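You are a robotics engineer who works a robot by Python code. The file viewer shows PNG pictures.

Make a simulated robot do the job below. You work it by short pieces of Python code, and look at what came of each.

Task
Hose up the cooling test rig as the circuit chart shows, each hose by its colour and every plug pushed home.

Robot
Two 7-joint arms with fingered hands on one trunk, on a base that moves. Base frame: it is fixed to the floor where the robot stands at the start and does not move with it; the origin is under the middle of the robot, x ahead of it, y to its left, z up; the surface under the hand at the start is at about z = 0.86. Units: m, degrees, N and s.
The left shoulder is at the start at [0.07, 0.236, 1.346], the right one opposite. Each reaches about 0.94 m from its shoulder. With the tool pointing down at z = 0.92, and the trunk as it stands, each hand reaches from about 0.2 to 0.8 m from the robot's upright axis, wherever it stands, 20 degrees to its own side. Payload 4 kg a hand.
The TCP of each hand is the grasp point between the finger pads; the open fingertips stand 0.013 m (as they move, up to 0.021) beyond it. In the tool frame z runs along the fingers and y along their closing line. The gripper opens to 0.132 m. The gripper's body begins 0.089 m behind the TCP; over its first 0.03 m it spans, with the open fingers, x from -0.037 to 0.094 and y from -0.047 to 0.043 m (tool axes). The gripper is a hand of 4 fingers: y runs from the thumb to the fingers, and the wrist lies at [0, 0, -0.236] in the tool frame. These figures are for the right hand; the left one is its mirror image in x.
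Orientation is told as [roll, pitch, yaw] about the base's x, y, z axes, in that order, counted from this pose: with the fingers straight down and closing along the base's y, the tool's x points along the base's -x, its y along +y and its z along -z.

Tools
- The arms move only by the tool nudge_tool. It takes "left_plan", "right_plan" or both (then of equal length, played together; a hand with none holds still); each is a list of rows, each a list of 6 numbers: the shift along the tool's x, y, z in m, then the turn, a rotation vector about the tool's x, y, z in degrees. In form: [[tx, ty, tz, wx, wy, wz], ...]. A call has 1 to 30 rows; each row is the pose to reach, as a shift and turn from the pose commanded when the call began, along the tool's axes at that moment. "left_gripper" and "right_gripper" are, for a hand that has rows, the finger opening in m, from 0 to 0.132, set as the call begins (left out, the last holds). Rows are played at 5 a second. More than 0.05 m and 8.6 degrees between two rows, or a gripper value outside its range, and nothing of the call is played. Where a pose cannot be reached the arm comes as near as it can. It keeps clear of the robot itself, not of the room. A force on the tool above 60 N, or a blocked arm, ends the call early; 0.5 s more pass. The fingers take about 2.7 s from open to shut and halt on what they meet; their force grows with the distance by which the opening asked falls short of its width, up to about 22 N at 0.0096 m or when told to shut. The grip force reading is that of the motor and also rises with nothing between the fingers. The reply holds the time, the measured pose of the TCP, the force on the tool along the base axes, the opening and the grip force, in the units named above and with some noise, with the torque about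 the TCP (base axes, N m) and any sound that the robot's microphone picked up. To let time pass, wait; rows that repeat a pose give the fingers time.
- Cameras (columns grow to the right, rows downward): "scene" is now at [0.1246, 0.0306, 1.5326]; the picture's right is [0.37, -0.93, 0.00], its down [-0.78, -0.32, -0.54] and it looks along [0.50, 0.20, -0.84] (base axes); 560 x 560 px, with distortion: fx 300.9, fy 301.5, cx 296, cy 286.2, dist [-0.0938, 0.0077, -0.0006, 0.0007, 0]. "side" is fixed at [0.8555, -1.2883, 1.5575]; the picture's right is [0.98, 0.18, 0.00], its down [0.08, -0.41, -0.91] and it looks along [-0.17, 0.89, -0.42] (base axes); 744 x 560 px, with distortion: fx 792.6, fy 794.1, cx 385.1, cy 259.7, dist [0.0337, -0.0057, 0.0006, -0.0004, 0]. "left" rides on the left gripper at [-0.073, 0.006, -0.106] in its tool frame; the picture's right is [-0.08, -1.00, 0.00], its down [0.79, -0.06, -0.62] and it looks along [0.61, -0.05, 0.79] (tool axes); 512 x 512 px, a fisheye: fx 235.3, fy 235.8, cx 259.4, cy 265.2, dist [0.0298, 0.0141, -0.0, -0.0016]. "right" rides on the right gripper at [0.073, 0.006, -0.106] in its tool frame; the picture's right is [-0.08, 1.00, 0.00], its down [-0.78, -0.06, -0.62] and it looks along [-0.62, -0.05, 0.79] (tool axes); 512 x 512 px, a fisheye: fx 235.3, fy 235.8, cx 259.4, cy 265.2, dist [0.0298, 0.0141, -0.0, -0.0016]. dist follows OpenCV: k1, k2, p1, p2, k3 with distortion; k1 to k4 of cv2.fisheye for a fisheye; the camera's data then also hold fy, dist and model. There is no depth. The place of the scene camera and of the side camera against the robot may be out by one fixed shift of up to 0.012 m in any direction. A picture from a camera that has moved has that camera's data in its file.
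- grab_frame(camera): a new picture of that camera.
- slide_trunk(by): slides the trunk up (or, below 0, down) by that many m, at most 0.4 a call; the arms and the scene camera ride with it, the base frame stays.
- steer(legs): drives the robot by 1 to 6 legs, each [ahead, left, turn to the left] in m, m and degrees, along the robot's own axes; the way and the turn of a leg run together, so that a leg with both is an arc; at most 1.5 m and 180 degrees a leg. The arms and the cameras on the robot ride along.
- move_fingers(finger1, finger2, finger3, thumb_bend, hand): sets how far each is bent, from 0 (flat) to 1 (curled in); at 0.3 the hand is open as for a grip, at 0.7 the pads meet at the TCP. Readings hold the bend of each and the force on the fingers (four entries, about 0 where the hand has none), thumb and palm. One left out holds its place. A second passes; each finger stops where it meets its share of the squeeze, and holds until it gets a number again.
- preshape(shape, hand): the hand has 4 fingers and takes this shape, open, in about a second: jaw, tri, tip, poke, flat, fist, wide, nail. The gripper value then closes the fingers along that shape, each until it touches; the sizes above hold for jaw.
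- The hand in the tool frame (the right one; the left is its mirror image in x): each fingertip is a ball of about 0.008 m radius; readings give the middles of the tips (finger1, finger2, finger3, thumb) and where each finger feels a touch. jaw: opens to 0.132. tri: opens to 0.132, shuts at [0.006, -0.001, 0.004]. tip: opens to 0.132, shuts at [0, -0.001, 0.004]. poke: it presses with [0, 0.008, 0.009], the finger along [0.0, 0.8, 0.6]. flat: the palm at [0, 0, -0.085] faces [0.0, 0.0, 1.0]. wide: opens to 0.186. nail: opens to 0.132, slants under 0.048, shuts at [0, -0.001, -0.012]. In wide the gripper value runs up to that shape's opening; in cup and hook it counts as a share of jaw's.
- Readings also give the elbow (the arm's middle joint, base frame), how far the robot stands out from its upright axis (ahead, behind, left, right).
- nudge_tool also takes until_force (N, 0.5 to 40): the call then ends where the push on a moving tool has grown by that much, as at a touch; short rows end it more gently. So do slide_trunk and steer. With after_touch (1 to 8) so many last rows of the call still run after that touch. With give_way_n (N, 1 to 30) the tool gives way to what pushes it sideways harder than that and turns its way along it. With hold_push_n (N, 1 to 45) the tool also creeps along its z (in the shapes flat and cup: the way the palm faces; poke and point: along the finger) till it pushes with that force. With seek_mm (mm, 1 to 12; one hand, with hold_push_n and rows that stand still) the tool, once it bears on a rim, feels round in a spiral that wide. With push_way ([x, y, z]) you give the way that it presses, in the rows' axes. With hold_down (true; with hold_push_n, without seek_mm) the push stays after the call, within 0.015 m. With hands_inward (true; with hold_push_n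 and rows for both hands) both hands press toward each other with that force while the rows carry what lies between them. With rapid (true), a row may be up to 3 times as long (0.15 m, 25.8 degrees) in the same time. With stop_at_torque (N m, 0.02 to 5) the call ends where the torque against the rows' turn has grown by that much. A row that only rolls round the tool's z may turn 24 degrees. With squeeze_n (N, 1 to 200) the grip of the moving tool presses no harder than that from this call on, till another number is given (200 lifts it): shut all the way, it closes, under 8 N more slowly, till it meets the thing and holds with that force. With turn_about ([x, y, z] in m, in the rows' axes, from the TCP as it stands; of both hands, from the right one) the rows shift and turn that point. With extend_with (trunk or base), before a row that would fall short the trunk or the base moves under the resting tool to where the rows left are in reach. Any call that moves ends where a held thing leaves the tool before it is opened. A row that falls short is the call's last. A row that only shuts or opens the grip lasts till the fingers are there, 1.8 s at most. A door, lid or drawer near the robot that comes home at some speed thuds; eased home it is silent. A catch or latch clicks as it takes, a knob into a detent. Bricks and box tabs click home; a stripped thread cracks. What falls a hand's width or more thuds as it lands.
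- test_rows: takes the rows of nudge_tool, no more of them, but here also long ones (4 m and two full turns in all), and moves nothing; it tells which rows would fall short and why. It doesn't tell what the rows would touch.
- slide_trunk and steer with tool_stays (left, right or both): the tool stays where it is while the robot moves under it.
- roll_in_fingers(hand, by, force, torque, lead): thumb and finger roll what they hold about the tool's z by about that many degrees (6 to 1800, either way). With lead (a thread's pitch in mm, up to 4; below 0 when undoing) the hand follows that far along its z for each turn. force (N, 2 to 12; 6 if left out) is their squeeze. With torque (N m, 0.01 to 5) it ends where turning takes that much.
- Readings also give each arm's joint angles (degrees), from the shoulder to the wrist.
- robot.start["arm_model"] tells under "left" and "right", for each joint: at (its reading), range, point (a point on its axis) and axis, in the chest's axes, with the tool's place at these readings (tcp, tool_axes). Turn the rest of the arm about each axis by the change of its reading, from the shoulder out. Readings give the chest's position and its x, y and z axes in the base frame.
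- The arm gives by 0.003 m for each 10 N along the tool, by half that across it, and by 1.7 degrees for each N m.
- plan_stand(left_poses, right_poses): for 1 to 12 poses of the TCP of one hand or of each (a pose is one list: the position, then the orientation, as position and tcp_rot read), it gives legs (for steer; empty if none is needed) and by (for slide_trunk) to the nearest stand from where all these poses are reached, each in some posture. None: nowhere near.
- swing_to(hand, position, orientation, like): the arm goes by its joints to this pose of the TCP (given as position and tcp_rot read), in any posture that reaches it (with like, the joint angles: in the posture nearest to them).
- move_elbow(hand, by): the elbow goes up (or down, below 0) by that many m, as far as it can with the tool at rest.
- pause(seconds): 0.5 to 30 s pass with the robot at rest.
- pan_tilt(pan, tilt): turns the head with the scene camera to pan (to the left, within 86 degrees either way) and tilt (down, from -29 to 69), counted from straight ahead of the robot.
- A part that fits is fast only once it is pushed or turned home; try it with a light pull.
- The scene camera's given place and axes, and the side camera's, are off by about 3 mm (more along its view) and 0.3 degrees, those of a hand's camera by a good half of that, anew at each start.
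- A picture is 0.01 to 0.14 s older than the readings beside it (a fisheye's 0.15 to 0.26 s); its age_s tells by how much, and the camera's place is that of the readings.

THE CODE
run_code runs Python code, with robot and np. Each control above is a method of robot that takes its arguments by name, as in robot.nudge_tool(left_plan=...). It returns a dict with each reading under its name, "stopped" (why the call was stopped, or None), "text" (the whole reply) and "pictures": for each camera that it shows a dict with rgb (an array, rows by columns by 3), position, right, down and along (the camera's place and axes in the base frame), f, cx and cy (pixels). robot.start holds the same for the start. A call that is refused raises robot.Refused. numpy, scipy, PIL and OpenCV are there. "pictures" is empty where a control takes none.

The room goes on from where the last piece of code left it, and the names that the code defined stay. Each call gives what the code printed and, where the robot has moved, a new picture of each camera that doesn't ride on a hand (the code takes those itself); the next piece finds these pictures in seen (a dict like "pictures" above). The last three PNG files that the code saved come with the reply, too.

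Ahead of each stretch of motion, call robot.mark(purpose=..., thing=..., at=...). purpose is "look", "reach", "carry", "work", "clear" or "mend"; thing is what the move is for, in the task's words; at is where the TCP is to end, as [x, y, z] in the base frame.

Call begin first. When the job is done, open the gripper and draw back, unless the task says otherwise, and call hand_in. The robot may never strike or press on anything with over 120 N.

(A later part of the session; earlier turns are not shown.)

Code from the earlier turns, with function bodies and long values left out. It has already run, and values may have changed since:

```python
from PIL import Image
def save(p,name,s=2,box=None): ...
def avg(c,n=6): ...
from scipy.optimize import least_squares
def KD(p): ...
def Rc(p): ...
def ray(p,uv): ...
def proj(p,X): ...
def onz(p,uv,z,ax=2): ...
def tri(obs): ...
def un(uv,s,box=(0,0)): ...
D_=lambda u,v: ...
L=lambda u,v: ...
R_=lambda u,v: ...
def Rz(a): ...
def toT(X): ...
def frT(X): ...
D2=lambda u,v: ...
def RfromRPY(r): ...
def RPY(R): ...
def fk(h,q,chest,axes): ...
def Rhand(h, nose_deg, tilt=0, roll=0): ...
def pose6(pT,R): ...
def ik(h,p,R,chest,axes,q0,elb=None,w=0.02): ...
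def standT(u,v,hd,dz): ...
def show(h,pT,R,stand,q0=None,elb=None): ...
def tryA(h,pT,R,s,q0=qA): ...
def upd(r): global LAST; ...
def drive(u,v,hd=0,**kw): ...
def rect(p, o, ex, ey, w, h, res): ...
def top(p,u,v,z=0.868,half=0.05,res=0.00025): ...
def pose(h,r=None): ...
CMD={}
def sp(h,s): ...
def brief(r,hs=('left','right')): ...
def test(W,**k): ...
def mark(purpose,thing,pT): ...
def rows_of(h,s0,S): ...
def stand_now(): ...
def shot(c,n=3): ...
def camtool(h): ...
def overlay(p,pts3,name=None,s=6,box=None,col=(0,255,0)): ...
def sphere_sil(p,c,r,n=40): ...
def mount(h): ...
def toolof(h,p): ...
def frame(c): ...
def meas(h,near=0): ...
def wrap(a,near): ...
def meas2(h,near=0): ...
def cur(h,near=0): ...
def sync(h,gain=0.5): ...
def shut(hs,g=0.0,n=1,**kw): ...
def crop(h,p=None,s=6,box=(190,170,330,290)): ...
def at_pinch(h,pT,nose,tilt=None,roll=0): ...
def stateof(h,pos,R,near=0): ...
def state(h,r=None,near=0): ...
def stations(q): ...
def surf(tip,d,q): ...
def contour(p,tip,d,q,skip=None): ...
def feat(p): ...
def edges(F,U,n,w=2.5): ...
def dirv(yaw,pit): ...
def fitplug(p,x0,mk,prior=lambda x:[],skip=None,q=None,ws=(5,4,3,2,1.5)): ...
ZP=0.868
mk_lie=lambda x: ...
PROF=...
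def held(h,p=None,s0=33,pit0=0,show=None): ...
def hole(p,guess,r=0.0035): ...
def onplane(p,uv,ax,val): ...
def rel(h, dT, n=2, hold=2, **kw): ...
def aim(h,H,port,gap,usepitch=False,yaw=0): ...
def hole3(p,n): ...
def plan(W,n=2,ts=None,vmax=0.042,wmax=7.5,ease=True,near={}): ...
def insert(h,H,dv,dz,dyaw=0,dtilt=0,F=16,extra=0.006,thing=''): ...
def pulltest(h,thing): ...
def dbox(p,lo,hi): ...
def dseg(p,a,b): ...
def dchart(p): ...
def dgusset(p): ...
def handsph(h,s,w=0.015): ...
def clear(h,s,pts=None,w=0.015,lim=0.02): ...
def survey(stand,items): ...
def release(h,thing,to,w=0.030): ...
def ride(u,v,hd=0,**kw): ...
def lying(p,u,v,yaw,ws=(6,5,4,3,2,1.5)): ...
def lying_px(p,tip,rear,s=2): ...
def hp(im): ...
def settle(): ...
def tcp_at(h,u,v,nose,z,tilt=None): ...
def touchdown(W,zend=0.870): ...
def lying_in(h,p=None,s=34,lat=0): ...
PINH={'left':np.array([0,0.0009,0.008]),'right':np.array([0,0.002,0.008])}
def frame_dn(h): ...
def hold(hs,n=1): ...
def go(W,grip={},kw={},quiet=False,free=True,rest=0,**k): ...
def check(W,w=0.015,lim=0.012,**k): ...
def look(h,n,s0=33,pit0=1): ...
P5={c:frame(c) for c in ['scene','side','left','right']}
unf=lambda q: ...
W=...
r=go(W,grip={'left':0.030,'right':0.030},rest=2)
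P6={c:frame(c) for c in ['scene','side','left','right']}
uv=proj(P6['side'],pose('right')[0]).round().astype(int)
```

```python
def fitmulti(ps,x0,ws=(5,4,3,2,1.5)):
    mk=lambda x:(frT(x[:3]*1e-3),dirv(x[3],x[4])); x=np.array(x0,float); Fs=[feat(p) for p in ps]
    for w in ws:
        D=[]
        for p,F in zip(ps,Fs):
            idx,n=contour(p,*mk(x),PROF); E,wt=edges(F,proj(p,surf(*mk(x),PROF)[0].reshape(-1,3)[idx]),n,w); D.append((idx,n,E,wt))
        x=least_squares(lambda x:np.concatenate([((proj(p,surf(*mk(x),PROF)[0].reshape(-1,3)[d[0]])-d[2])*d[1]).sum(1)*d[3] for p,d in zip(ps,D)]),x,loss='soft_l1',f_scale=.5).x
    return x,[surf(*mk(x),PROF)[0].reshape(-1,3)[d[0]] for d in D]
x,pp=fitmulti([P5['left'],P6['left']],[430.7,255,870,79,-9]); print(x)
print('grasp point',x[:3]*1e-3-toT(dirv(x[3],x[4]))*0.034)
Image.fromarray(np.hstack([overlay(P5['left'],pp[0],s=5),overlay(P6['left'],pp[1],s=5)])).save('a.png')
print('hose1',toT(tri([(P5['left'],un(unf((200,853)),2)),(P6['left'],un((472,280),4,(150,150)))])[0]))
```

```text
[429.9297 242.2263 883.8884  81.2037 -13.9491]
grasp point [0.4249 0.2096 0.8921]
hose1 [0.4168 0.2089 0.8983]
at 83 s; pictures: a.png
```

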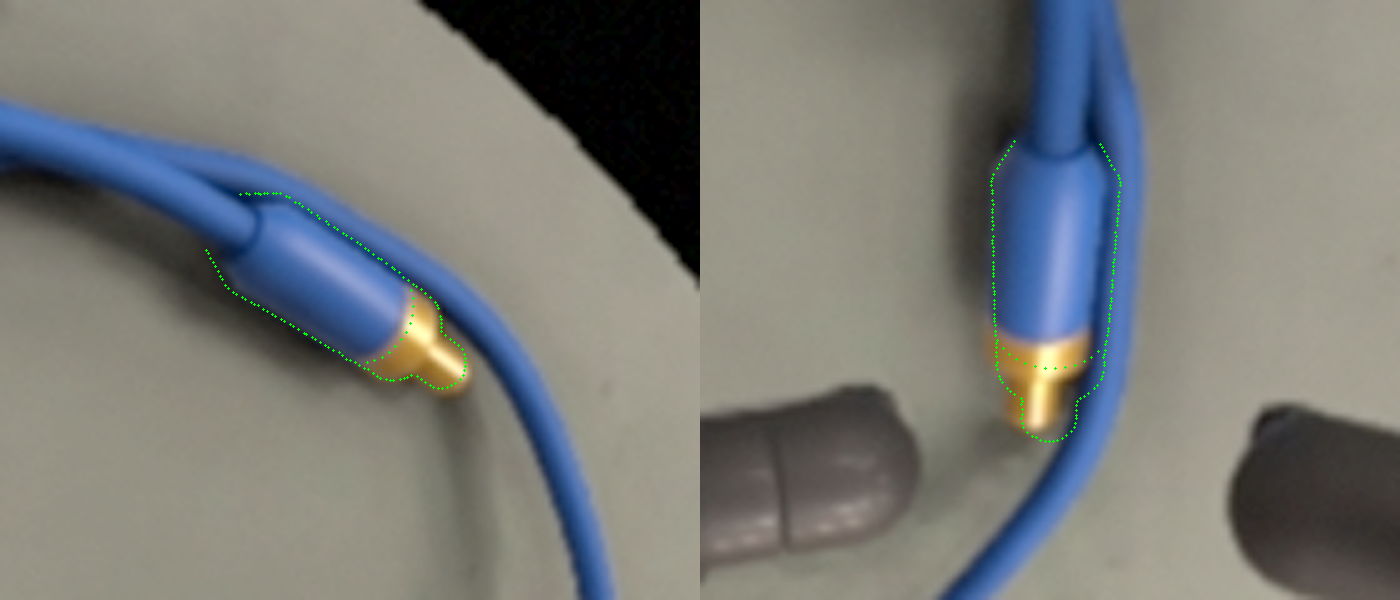

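```python
uvs=proj(P6['side'],pose('right')[0]).round().astype(int); sb=(uvs[0]-55,uvs[1]-70)
tipo=[(P5['left'],un(unf((154,790)),2)),(P5['scene'],un((295,637),4,(150,260))),(P6['left'],un((400,396),4,(150,150))),(P6['side'],un((601,366),10,sb))]
rearo=[(P5['left'],un(unf((238,847)),2)),(P5['scene'],un((385,657),4,(150,260))),(P6['left'],un((424,176),4,(150,150))),(P6['side'],un((520,425),10,sb))]
for o in (tipo,rearo):
    X,e=tri(o); print(toT(X),e); X,e=tri(o[1:3]); print('   ',toT(X))
for z in (0.868,0.872,0.876): print(z,onplane(P6['left'],tipo[2][1],2,z),onplane(P6['left'],rearo[2][1],2,z+0.004),onplane(P6['left'],un((472,280),4,(150,150)),2,z))
```

```text
[0.4329 0.2551 0.8671] [array([-2. ,  3.2]), array([ 0.2, -0.5]), array([2.5, 1.7]), array([-1.1,  0.2])]
    [0.4341 0.2568 0.8617]
[0.4222 0.206  0.8737] [array([-2.7,  1.5]), array([ 0.2, -0.3]), array([2.6, 2.7]), array([-0.4, -0. ])]
    [0.4239 0.2084 0.8627]
0.868 [0.4345 0.2525 0.868 ] [0.4238 0.2046 0.872 ] [0.4178 0.2278 0.868 ]
0.872 [0.434  0.2495 0.872 ] [0.4235 0.2029 0.876 ] [0.4177 0.2255 0.872 ]
0.876 [0.4334 0.2466 0.876 ] [0.4232 0.2011 0.88  ] [0.4176 0.2232 0.876 ]
at 83 s; pictures: none, as the robot has not moved
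```

```python
PIN=np.array([0,-0.0005,-0.010])
s=at_pinch('left',[0.4275,0.219,0.871],77.5,2); print(s)
mark("mend","fallen blue hose, left plug",s)
r=go({'left':[np.r_[s[:2],0.878,s[3:]]]},n=4,quiet=True)
r=go({'left':[np.r_[s[:2],0.855,s[3:]]]},n=6,ease=False,kw=dict(until_force=2.5),free=False)
print(r['left_finger forces'],r['left_fingertips'],r.get('left_touch'))
Image.fromarray(crop('left',s=5,box=(150,170,370,340))).save('a.png')
sd=frame('side');uv=proj(sd,pose('left')[0]).round().astype(int)
Image.fromarray(crop('side',sd,s=10,box=(uv[0]-45,uv[1]-40,uv[0]+55,uv[1]+20))).save('b.png')
```

```text
[ 0.4281  0.2192  0.861  77.5     2.      0.    ]
t 86.5 stopped: stopped in row 6 (left hand): the force on the tool changed by as much as was asked; the commanded pose now lies on the row's line, as far along as the tool got
  left T [ 0.4264  0.2182  0.8581 77.5     2.1     0.    ] F [ 0.1 -0.3  1.2] w 0.0302 g 0.1 q [  86   34 -120  118  -64  -19  158] elb [0.41  0.454 1.308]
  >> ["left joints allow a turn about the tool's z of: [340.0, -10.0]", "stopped in row 6 (left hand): the force on the tool changed by as much as was asked; the commanded pose now lies on the row's line, as far along as the tool got"]
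[0.0, 0.4, 0.0, 0.0, 0.1, 0.0] [[-0.0228, 0.1029, -0.0122], [0.0007, 0.0233, -0.0112], [0.0229, 0.1015, -0.0119], [-0.0003, -0.0243, -0.0116]] [None, [-0.0053, 0.018, -0.0027], None, None]
at 87 s; pictures: scene, side, a.png, b.png
```

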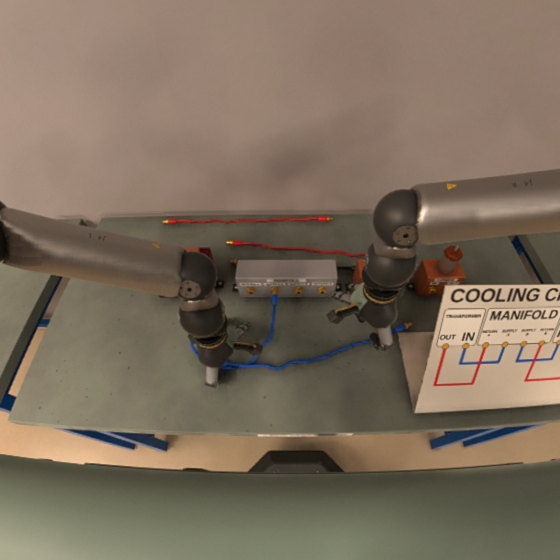

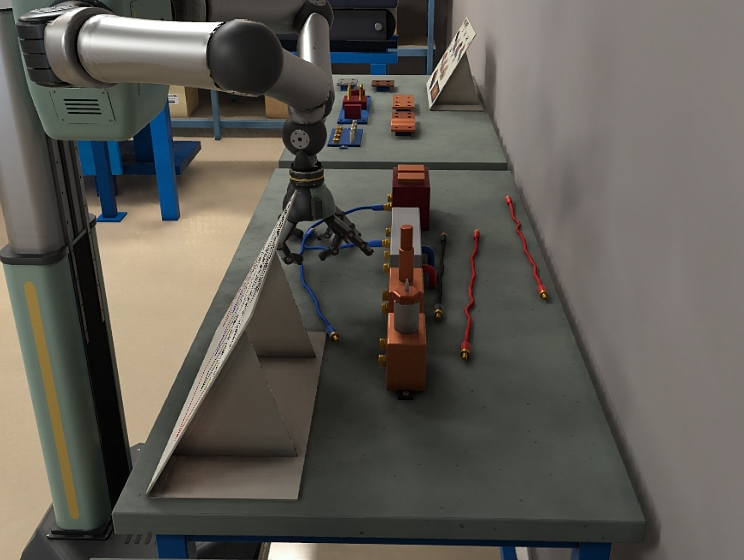

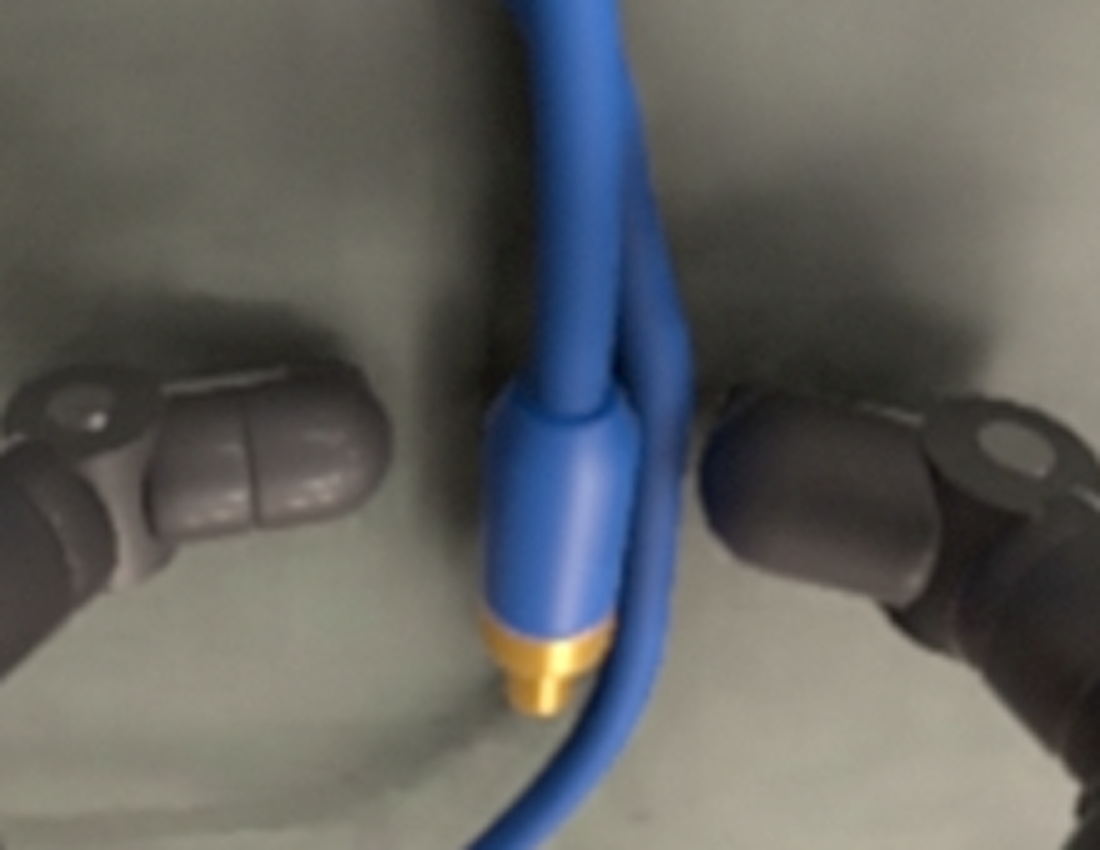

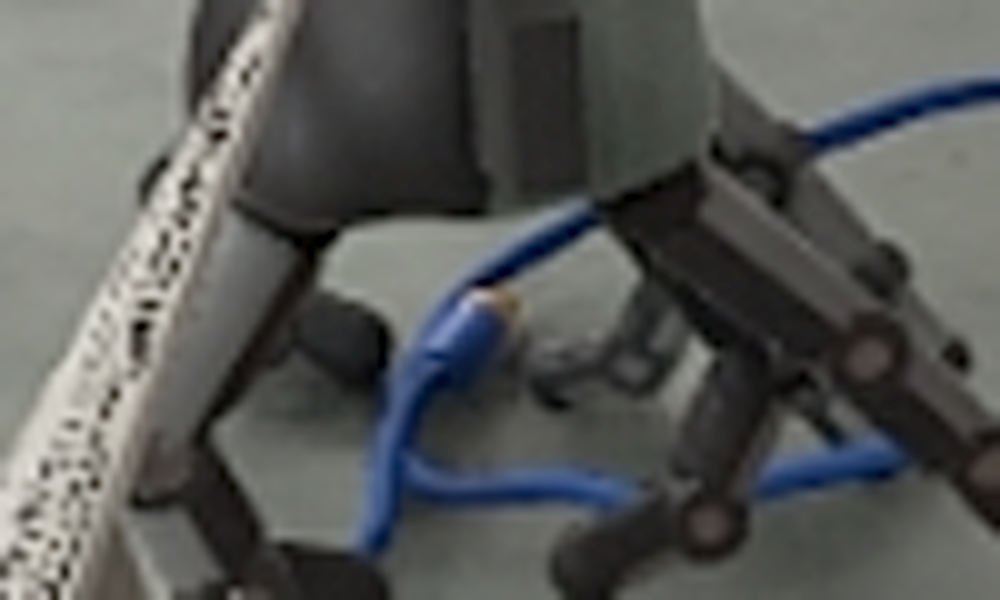

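```python
c=cur('left',78)
r=go({'left':[c+[0.001,0.004,0.007,0,0,0]]},n=2,quiet=True)
r=shut(['left'],0.0,3,squeeze_n=10)
Image.fromarray(crop('left',s=5,box=(150,170,370,340))).save('a.png')
sd=frame('side');uv=proj(sd,pose('left')[0]).round().astype(int)
Image.fromarray(crop('side',sd,s=10,box=(uv[0]-45,uv[1]-40,uv[0]+55,uv[1]+20))).save('b.png')
```

```text
t 89.5 stopped: None
  left T [ 0.4276  0.2227  0.8645 77.4     2.2     0.    ] F [0.8 0.2 1.5] w 0.0067 g 9.7 q [  87   35 -120  119  -64  -18  159] elb [0.412 0.461 1.314]
  >> ["left joints allow a turn about the tool's z of: [330.0, -10.0]"]
   left ff [1.1, 8.8, 0.0, 0.0, 8.3, 0.0] tips [0.0005, 0.0111, -0.0097] [-0.0004, -0.0151, -0.0113] {'left_touch': [[-0.0223, 0.0913, 0.0035], [-0.0011, 0.0046, -0.0036], None, [-0.0001, -0.0086, -0.0037]]}
at 90 s; pictures: scene, side, a.png, b.png
```

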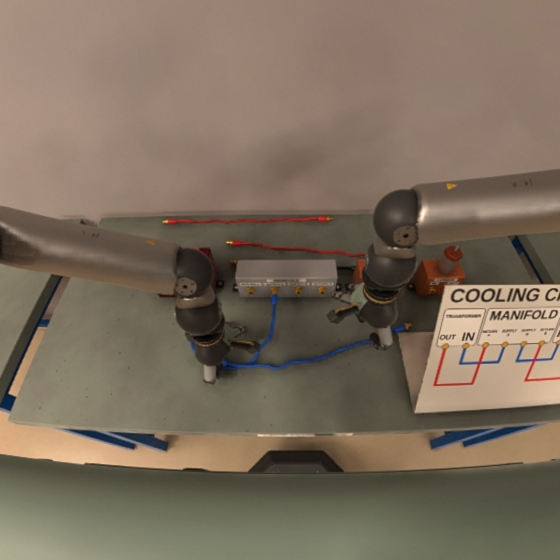

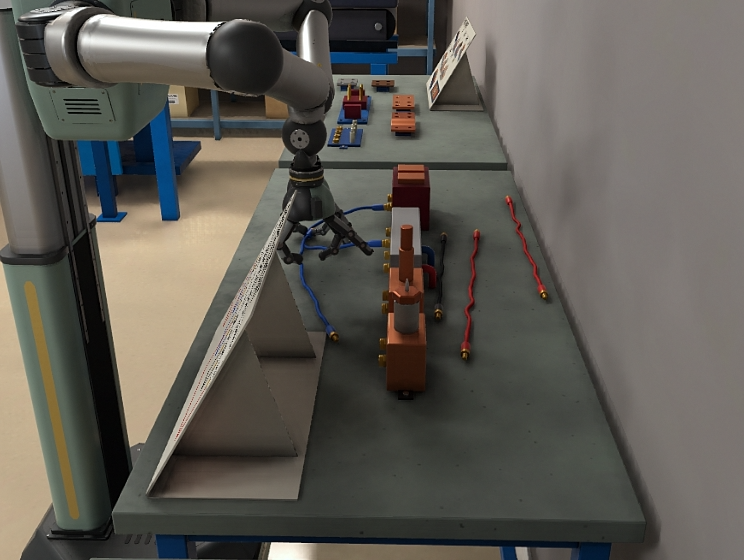

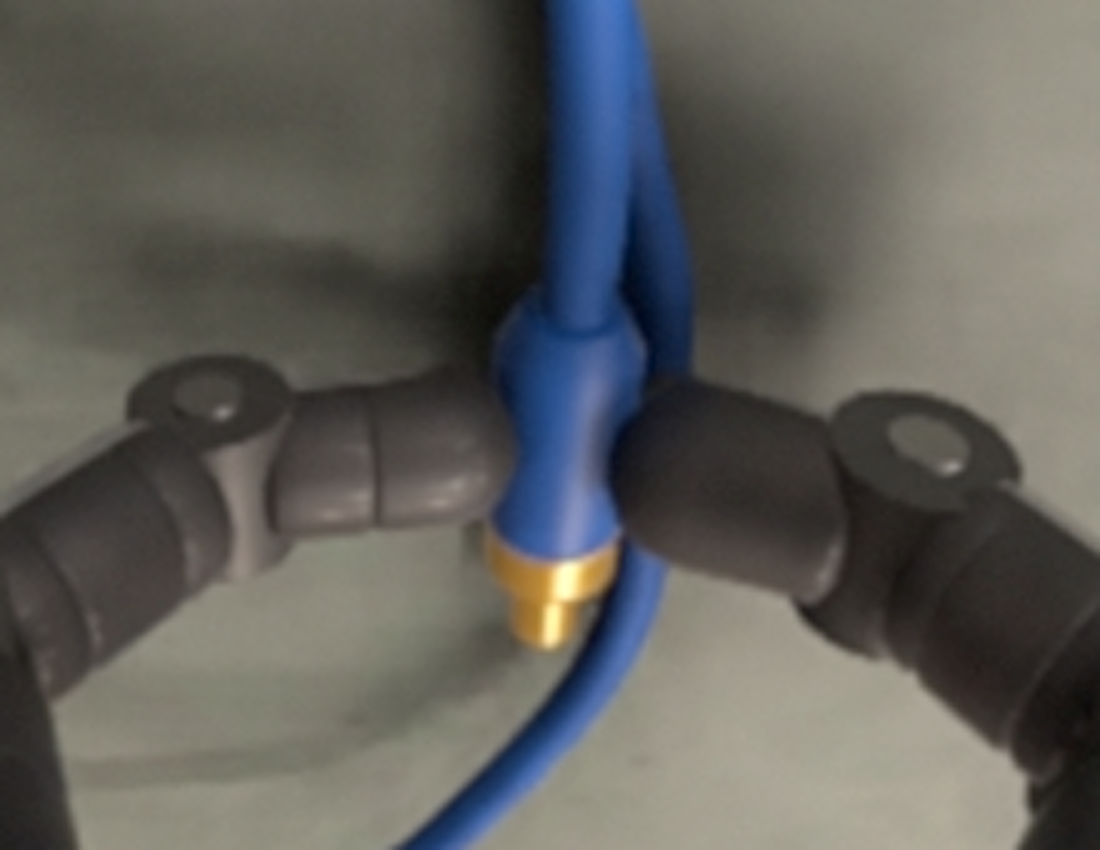

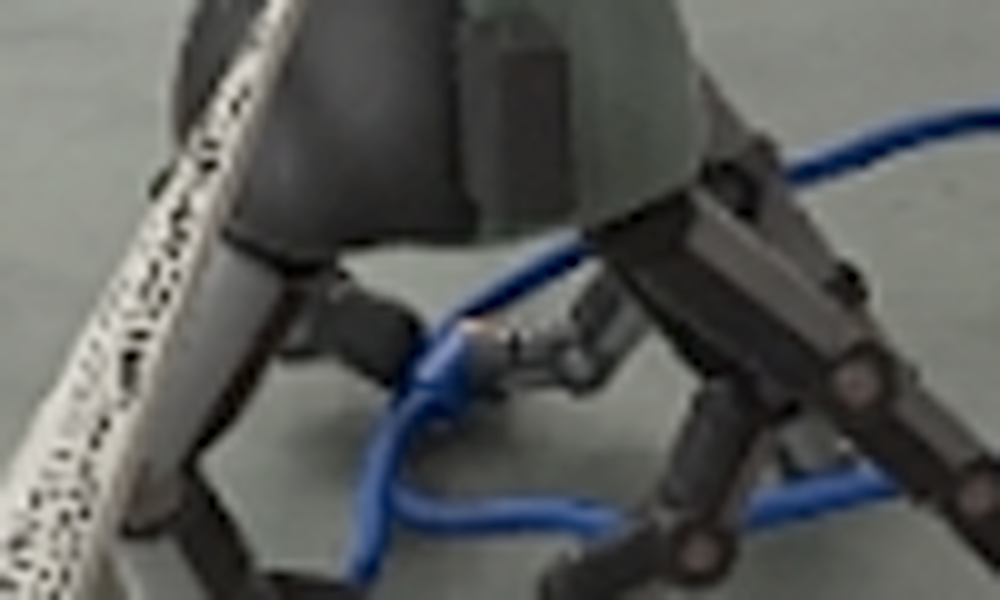

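```python
c=cur('left',78)
mark("mend","fallen blue hose, drawn clear of the chart",[0.415,0.335,0.89])
r=go({'left':[c+[0,0.003,0.018,0,0,0],[0.42,0.28,0.893,80,2,0],[0.41,0.335,0.89,84,2,0]]},n=12,rest=2)
print(r['left_finger forces'],r['left_fingertips'],r.get('left_touch'),r['left_bend'])
P7={c:frame(c) for c in ['scene','side','left','right']}
Image.fromarray(crop('left',s=5,box=(150,170,370,340))).save('a.png')
save(P7['right'],'b.png'); save(P7['scene'],'c.png',4,(130,250,480,440))
```

```text
t 92.8 stopped: None
  left T [ 0.4117  0.3341  0.889  82.8881  1.7    -0.3998] F [ 1.5 -3.9  0.1] w 0.0066 g 10.4 q [  91   58 -122  125  -64  -18  147] elb [0.32  0.563 1.333]
  >> ["left joints allow a turn about the tool's z of: [320.0, -20.0]"]
[0.1, 9.1, 0.0, 0.1, 8.8, 0.1] [[-0.0229, 0.0775, 0.0024], [0.0005, 0.0111, -0.0097], [0.023, 0.0885, -0.0011], [-0.0004, -0.0151, -0.0113]] [None, [-0.0013, 0.0052, -0.0041], None, [-0.0002, -0.0089, -0.0038]] [0.26, 0.73, 0.16, 0.56]
at 93 s; pictures: scene, side, a.png, b.png, c.png
```

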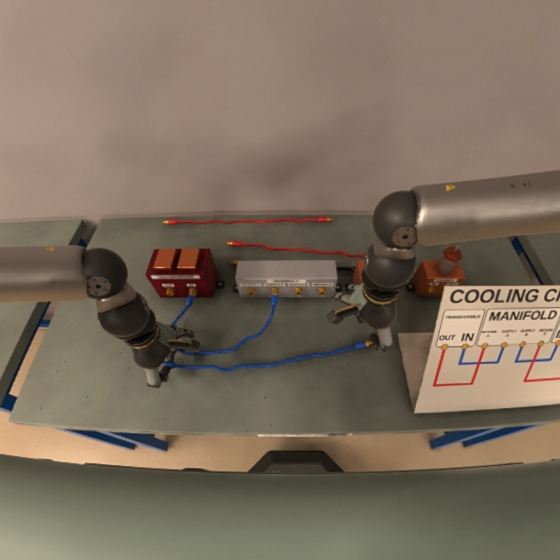

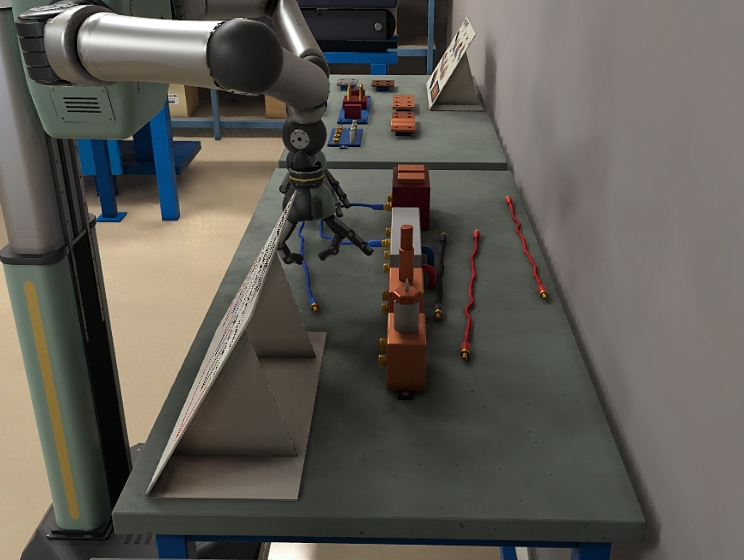

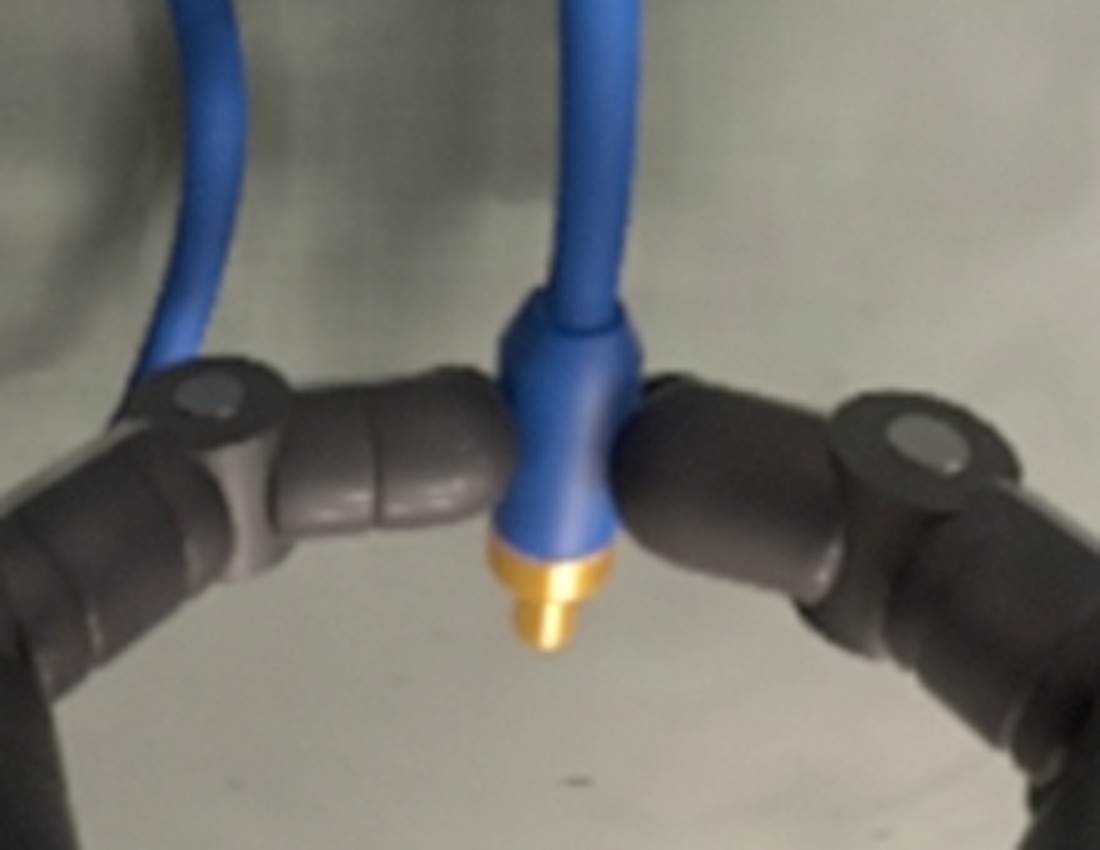

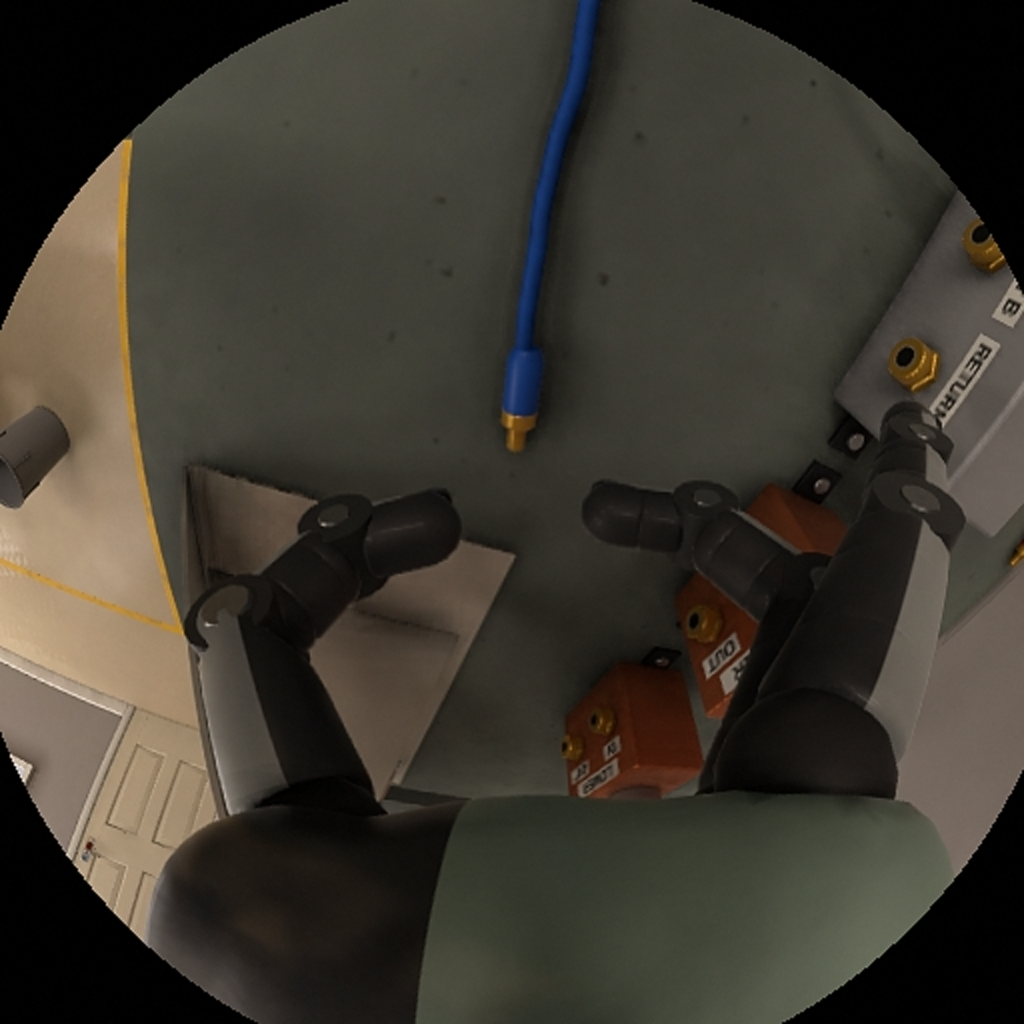

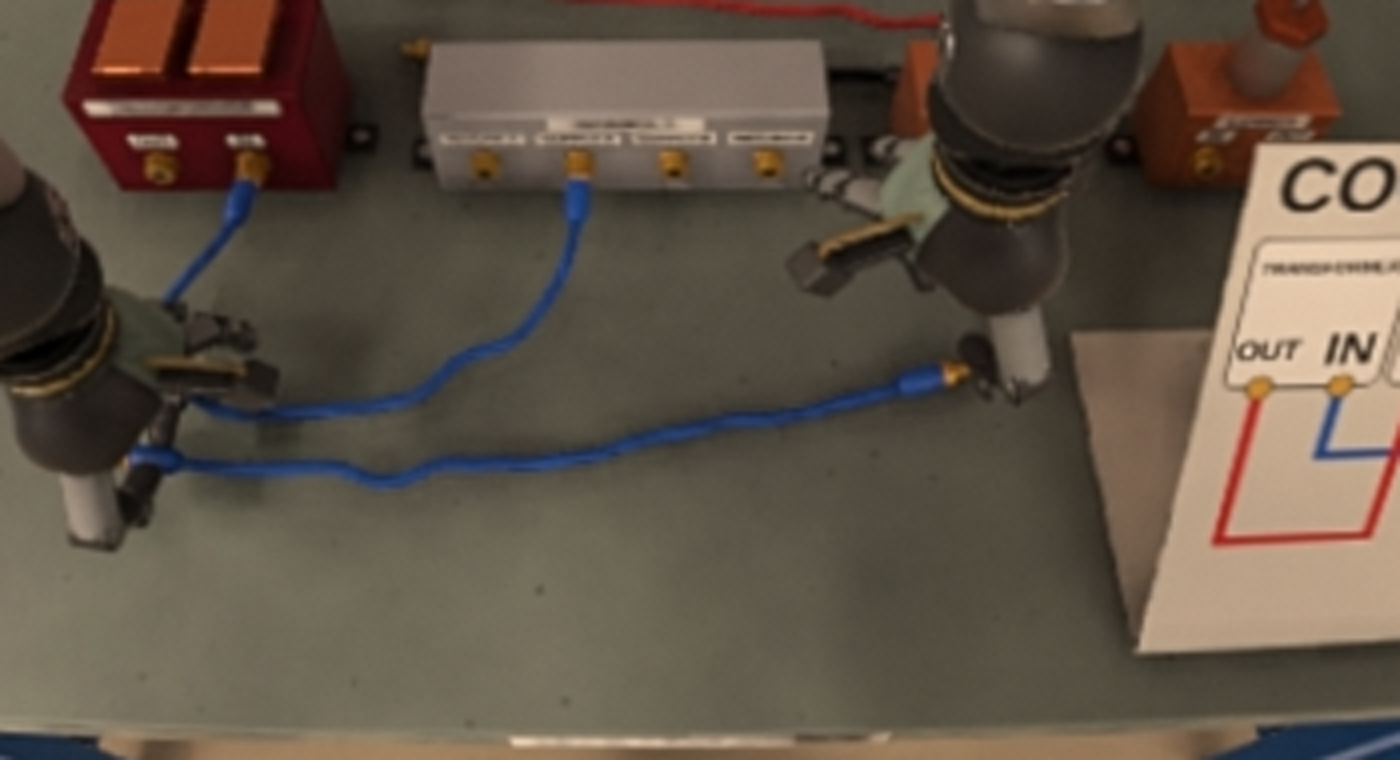

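```python
CMD.pop('left',None); c=cur('left',80)
mark("mend","first blue hose freed from the spare fingers",[0.415,0.32,0.94])
r=go({'left':[c+[0.002,-0.012,0.012,-10,0,0],[0.415,0.32,0.94,66,2,0]]},n=8,rest=2)
print(r['left_finger forces'],r['left_fingertips'],r.get('left_touch'),r['left_bend'])
P7={c:frame(c) for c in ['scene','side','left','right']}
Image.fromarray(crop('left',s=5,box=(150,170,370,340))).save('a.png')
save(P7['right'],'b.png'); save(P7['scene'],'c.png',4,(130,250,480,440))
```

```text
t 94.9 stopped: None
  left T [ 0.4134  0.3212  0.9407 67.322   2.1001  0.5996] F [ 0.2 -0.3  0.3] w 0.0066 g 10.1 q [  99   56 -121  130  -71  -12  139] elb [0.331 0.56  1.362]
  >> ["left joints allow a turn about the tool's z of: [310.0, -30.0]"]
[0.0, 9.2, 0.1, 0.1, 8.8, 0.1] [[-0.0229, 0.0775, 0.0024], [0.0005, 0.0111, -0.0097], [0.0233, 0.0775, 0.0035], [-0.0004, -0.0151, -0.0113]] [None, [-0.0009, 0.0048, -0.0038], None, [0.0012, -0.0092, -0.0041]] [0.26, 0.73, 0.27, 0.56]
at 95 s; pictures: scene, side, a.png, b.png, c.png
```

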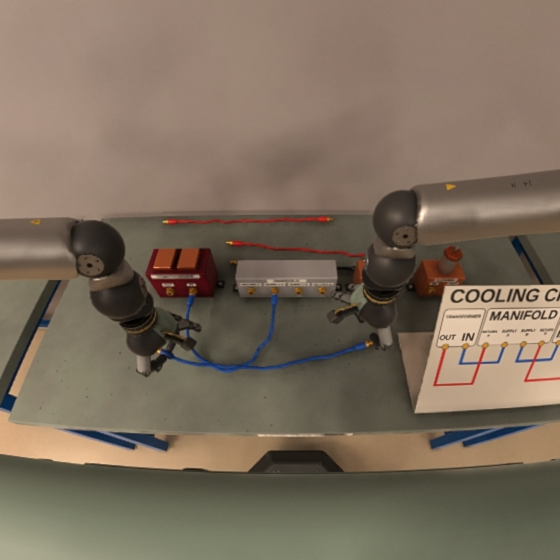

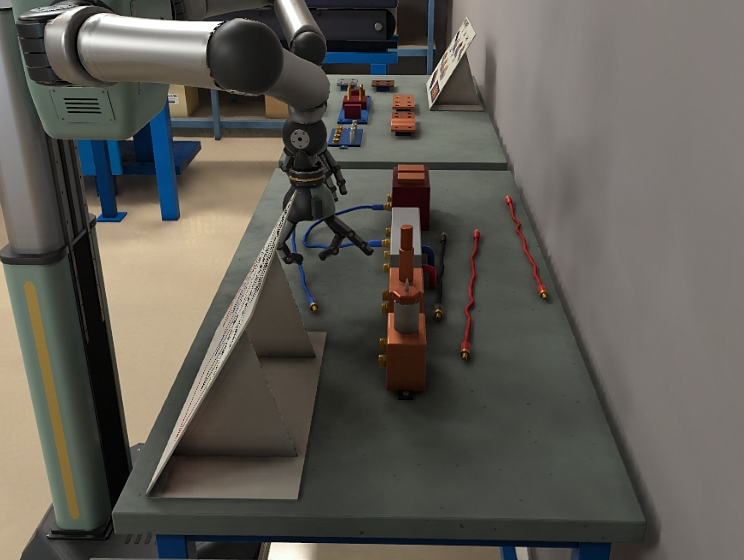

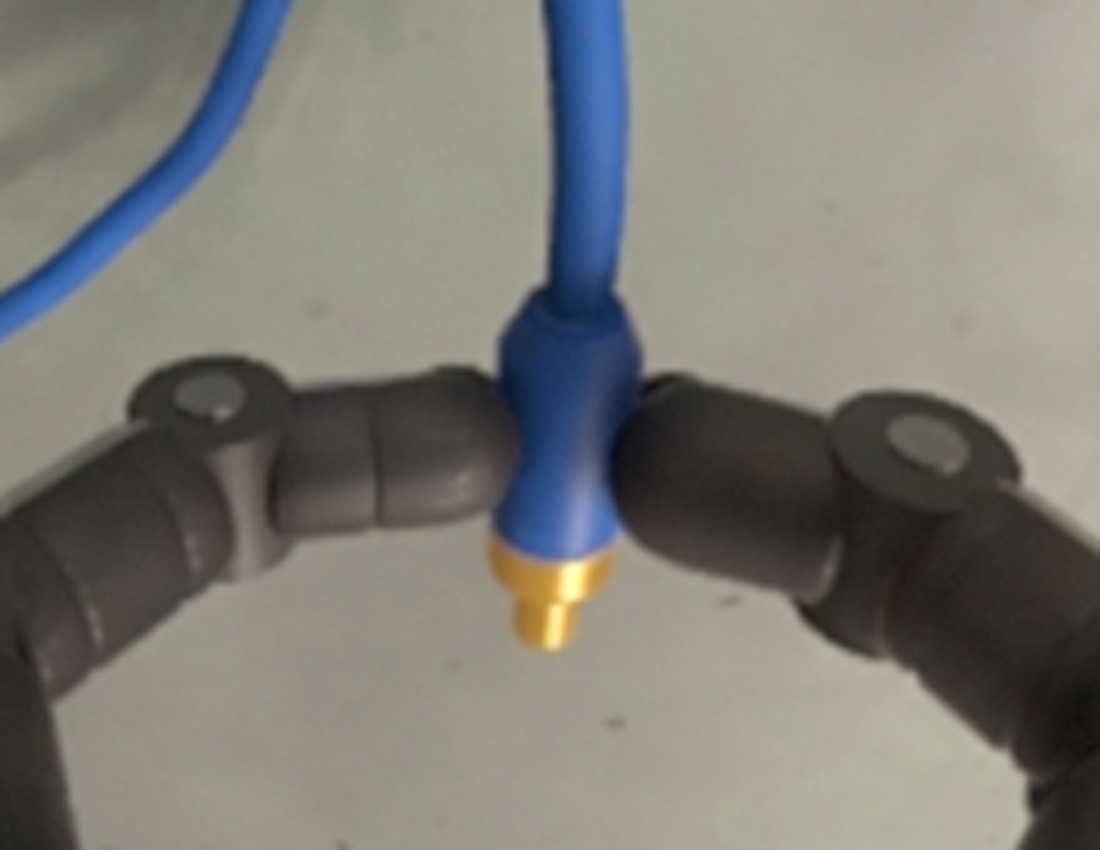

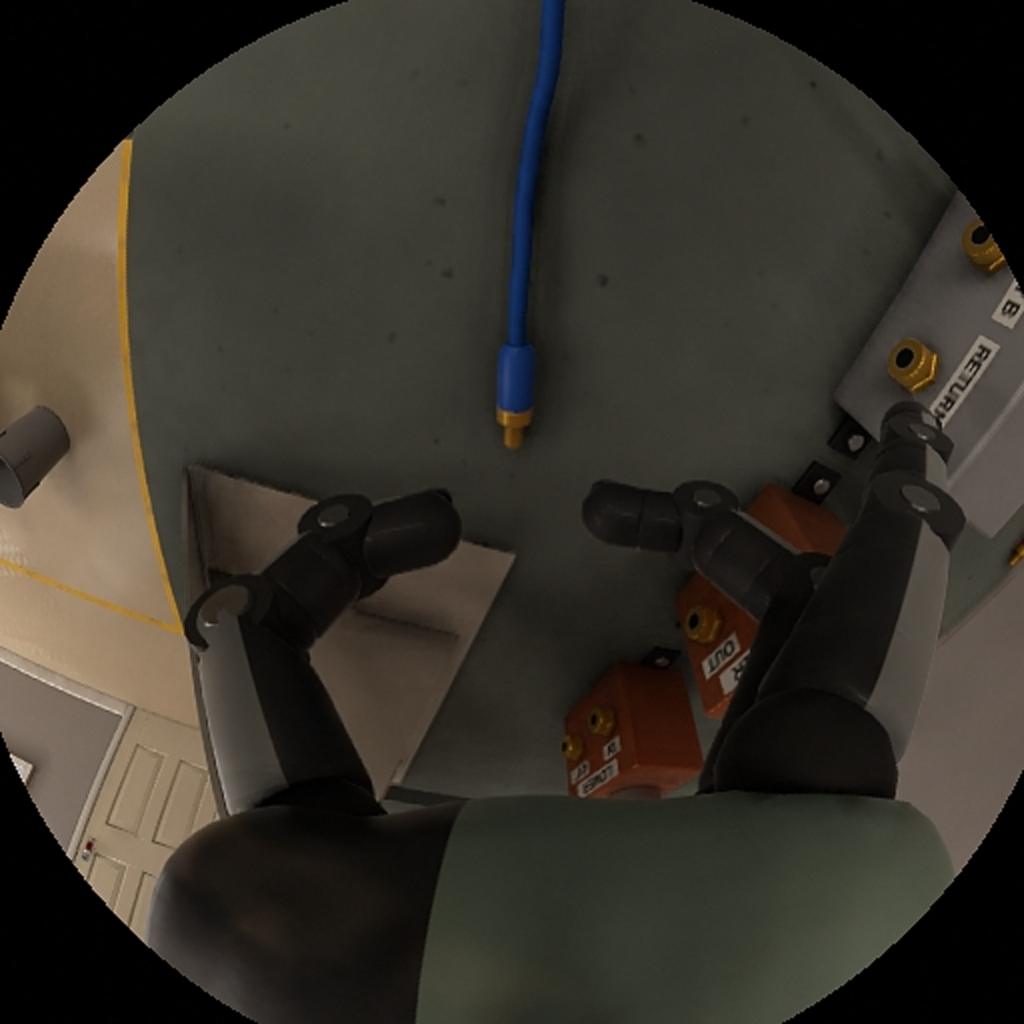

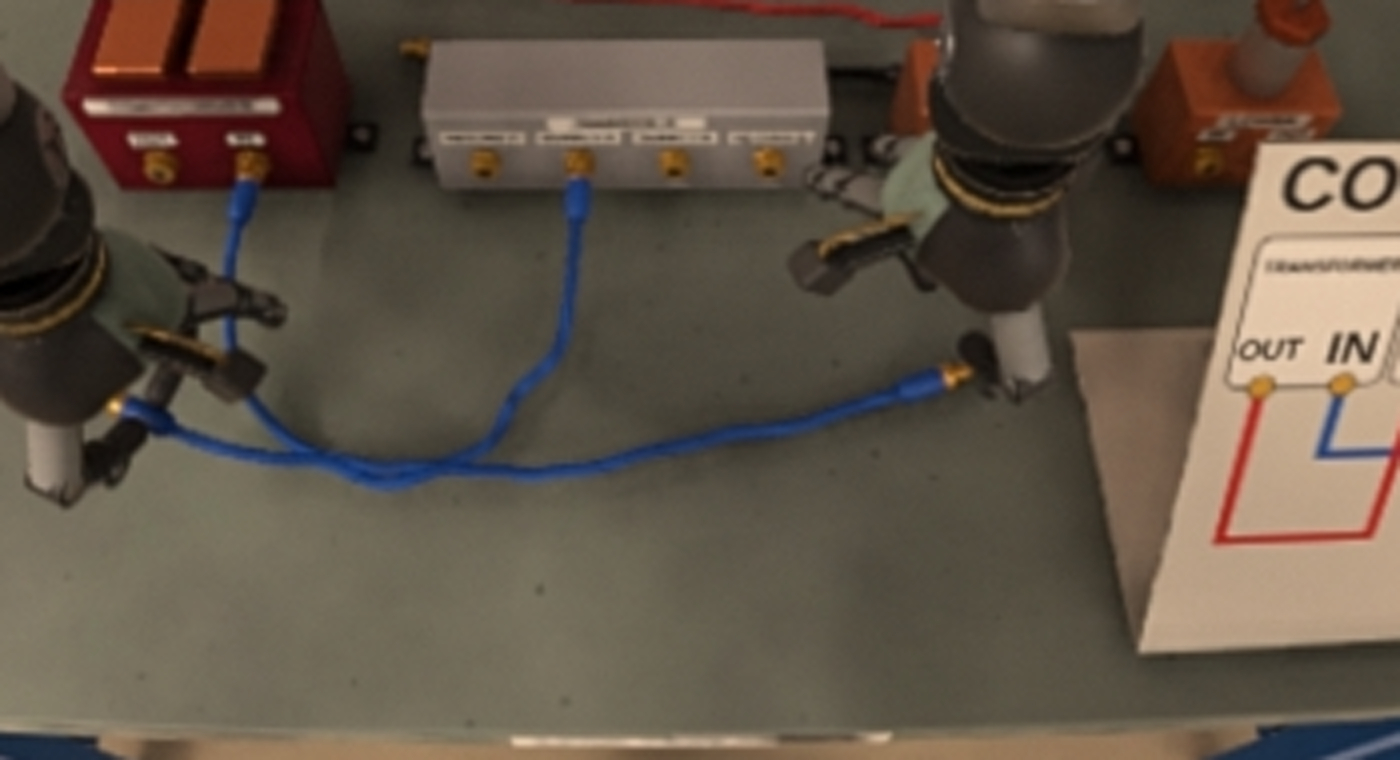

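```python
x,pts=lying_px(P7['right'],(513,448),(517,343))
def grasp_state(h,x,s=35.5,tilt=2,z=None):
    g=np.array([x[0]*1e-3,x[1]*1e-3,ZP])-toT(dirv(x[2],0))*s*1e-3
    st=at_pinch(h,g,x[2],tilt)
    if z is not None: st[2]=z
    return st
s=grasp_state('right',x); print(s,clear('right',s,w=0.03,lim=0.03))
mark("mend","fallen blue hose, right plug",s)
r=go({'right':[np.r_[s[:2],0.89,s[3:]],np.r_[s[:2],0.865,s[3:]]]},n=7,quiet=True)
r=go({'right':[np.r_[s[:2],0.853,s[3:]]]},n=5,ease=False,kw=dict(until_force=2.5),free=False)
print(r['right_finger forces'],r['right_fingertips'],r.get('right_touch'))
PINH['right']=np.array([0,-0.0005,-0.010])
o=lying_in('right',s=35); Image.fromarray(o[1]).save('a.png')
```

```text
tip [ 0.4798 -0.1305] yaw -72.2 rms 0.44
[  0.4695  -0.0969   0.858  -72.208    2.       0.    ] {'U': (0.028, 14)}
t 98.2 stopped: stopped in row 5 (right hand): the force on the tool changed by as much as was asked; the commanded pose now lies on the row's line, as far along as the tool got
  right T [  0.4672  -0.0966   0.8564 -71.9035   2.      -0.0999] F [ 0.1 -0.8  0.4] w 0.0294 g 0.0 q [  84   30 -116  109  -65  -15  149] elb [ 0.426 -0.335  1.3  ]
  >> ["right joints allow a turn about the tool's z of: [20.0, -330.0]", "stopped in row 5 (right hand): the force on the tool changed by as much as was asked; the commanded pose now lies on the row's line, as far along as the tool got"]
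[0.0, 1.0, 0.0, 0.0, 0.0, 0.0] [[0.0234, 0.1026, -0.0128], [-0.0002, 0.0217, -0.0114], [-0.0229, 0.1028, -0.0131], [0.0, -0.0246, -0.0124]] [None, [0.0043, 0.017, -0.0031], None, None]
right tip [ 0.4787 -0.1274] yaw -69.9 rel yaw 2.0 s 32.6 pin [ 0.  -0.5 -9.6] rms 0.39 hand [  0.4681  -0.0969   0.8584 -71.937    2.1471   0.0045]
at 99 s; pictures: scene, side, a.png
```

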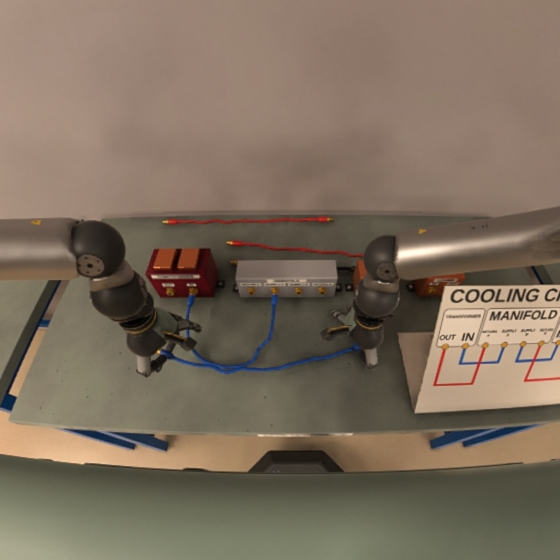

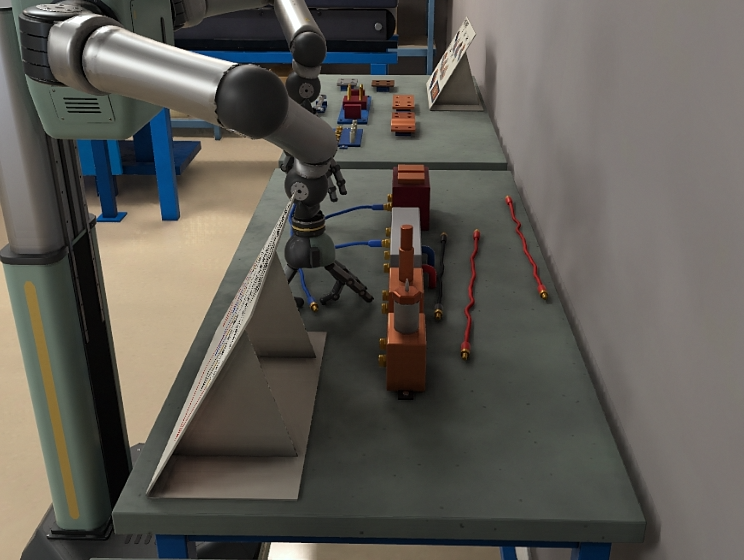

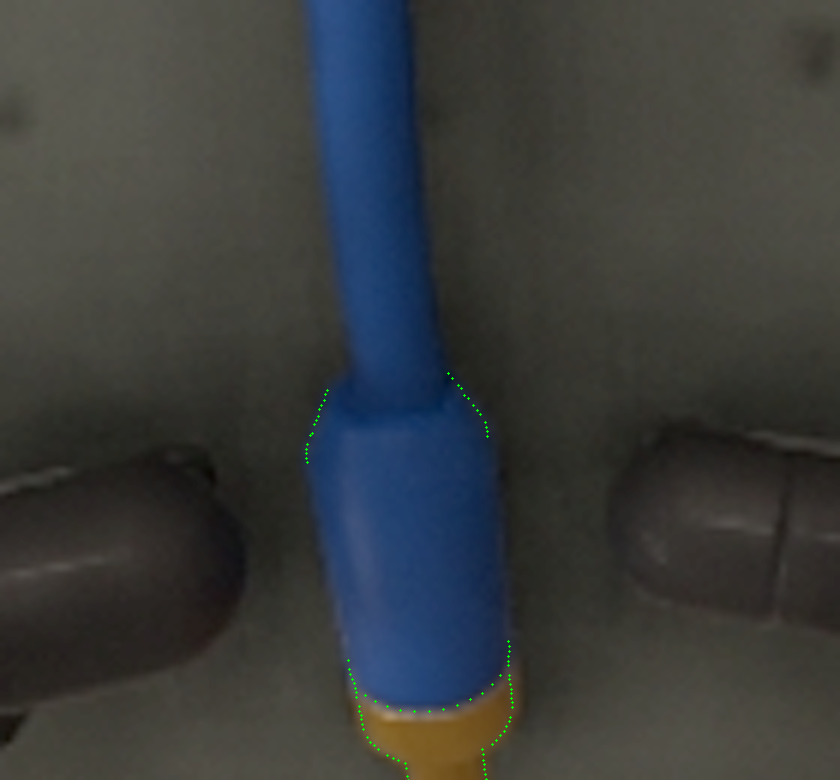

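```python
c=cur('right',-72)
r=go({'right':[c+np.r_[-toT(dirv(-70,0))*0.0025,1.5,0,0]]},n=2,quiet=True,free=False)
r=shut(['right'],0.0,1)
def lying_in(h,p=None,s=34,lat=0):
    p=p or frame(h); pos,R=toolof(h,p); st=stateof(h,pos,R); d=dirv(st[3],0); t=toT(pos+R@(PINH[h]+[0,lat,0])+d*s*1e-3)
    x,rms,pts,_=fitplug(p,[t[0]*1e3,t[1]*1e3,st[3]],mk_lie,skip=(21,44),ws=(7,6,5,4,3,2,1.5))
    tip,d=mk_lie(x); tH=R.T@(tip-pos); dH=R.T@d; ss=tH[0]/dH[0]
    print(h,'tip',(x[:2]*1e-3).round(4),'yaw',x[2].round(1),'rel yaw',round(x[2]-st[3],1),'s',round(ss*1e3,1),'pin',((tH-ss*dH)*1e3).round(1),'rms',round(rms,2),'hand',st.round(4))
    return x,overlay(p,pts,box=(190,200,330,330))
o=lying_in('right',s=35); Image.fromarray(o[1]).save('a.png'); print(r['right_bend'])
GN={'right':frame('right'),'left':frame('left')}
```

```text
t 100.7 stopped: None
  right T [  0.4667  -0.0957   0.8576 -70.7037   2.1     -0.0999] F [-1.4  0.3  2.6] w 0.014 g 3.1 q [  84   30 -116  109  -65  -15  148] elb [ 0.426 -0.331  1.299]
  >> ["right joints allow a turn about the tool's z of: [30.0, -330.0]"]
   right ff [0.1, 1.2, 0.0, 0.0, 2.4, 0.0] tips [0.0001, 0.0132, -0.0114] [-0.0004, -0.0169, -0.0132] {'right_touch': [None, [0.0002, 0.0083, -0.0082], None, [0.0, -0.0147, -0.0076]]}
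right tip [ 0.4803 -0.1273] yaw -69.7 rel yaw 0.9 s 34.7 pin [ 0.  -0.4 -9.9] rms 0.41 hand [  0.4687  -0.0949   0.8581 -70.5631   2.0755  -0.1063]
[0.0, 0.72, 0.0, 0.55]
at 101 s; pictures: scene, side, a.png
```

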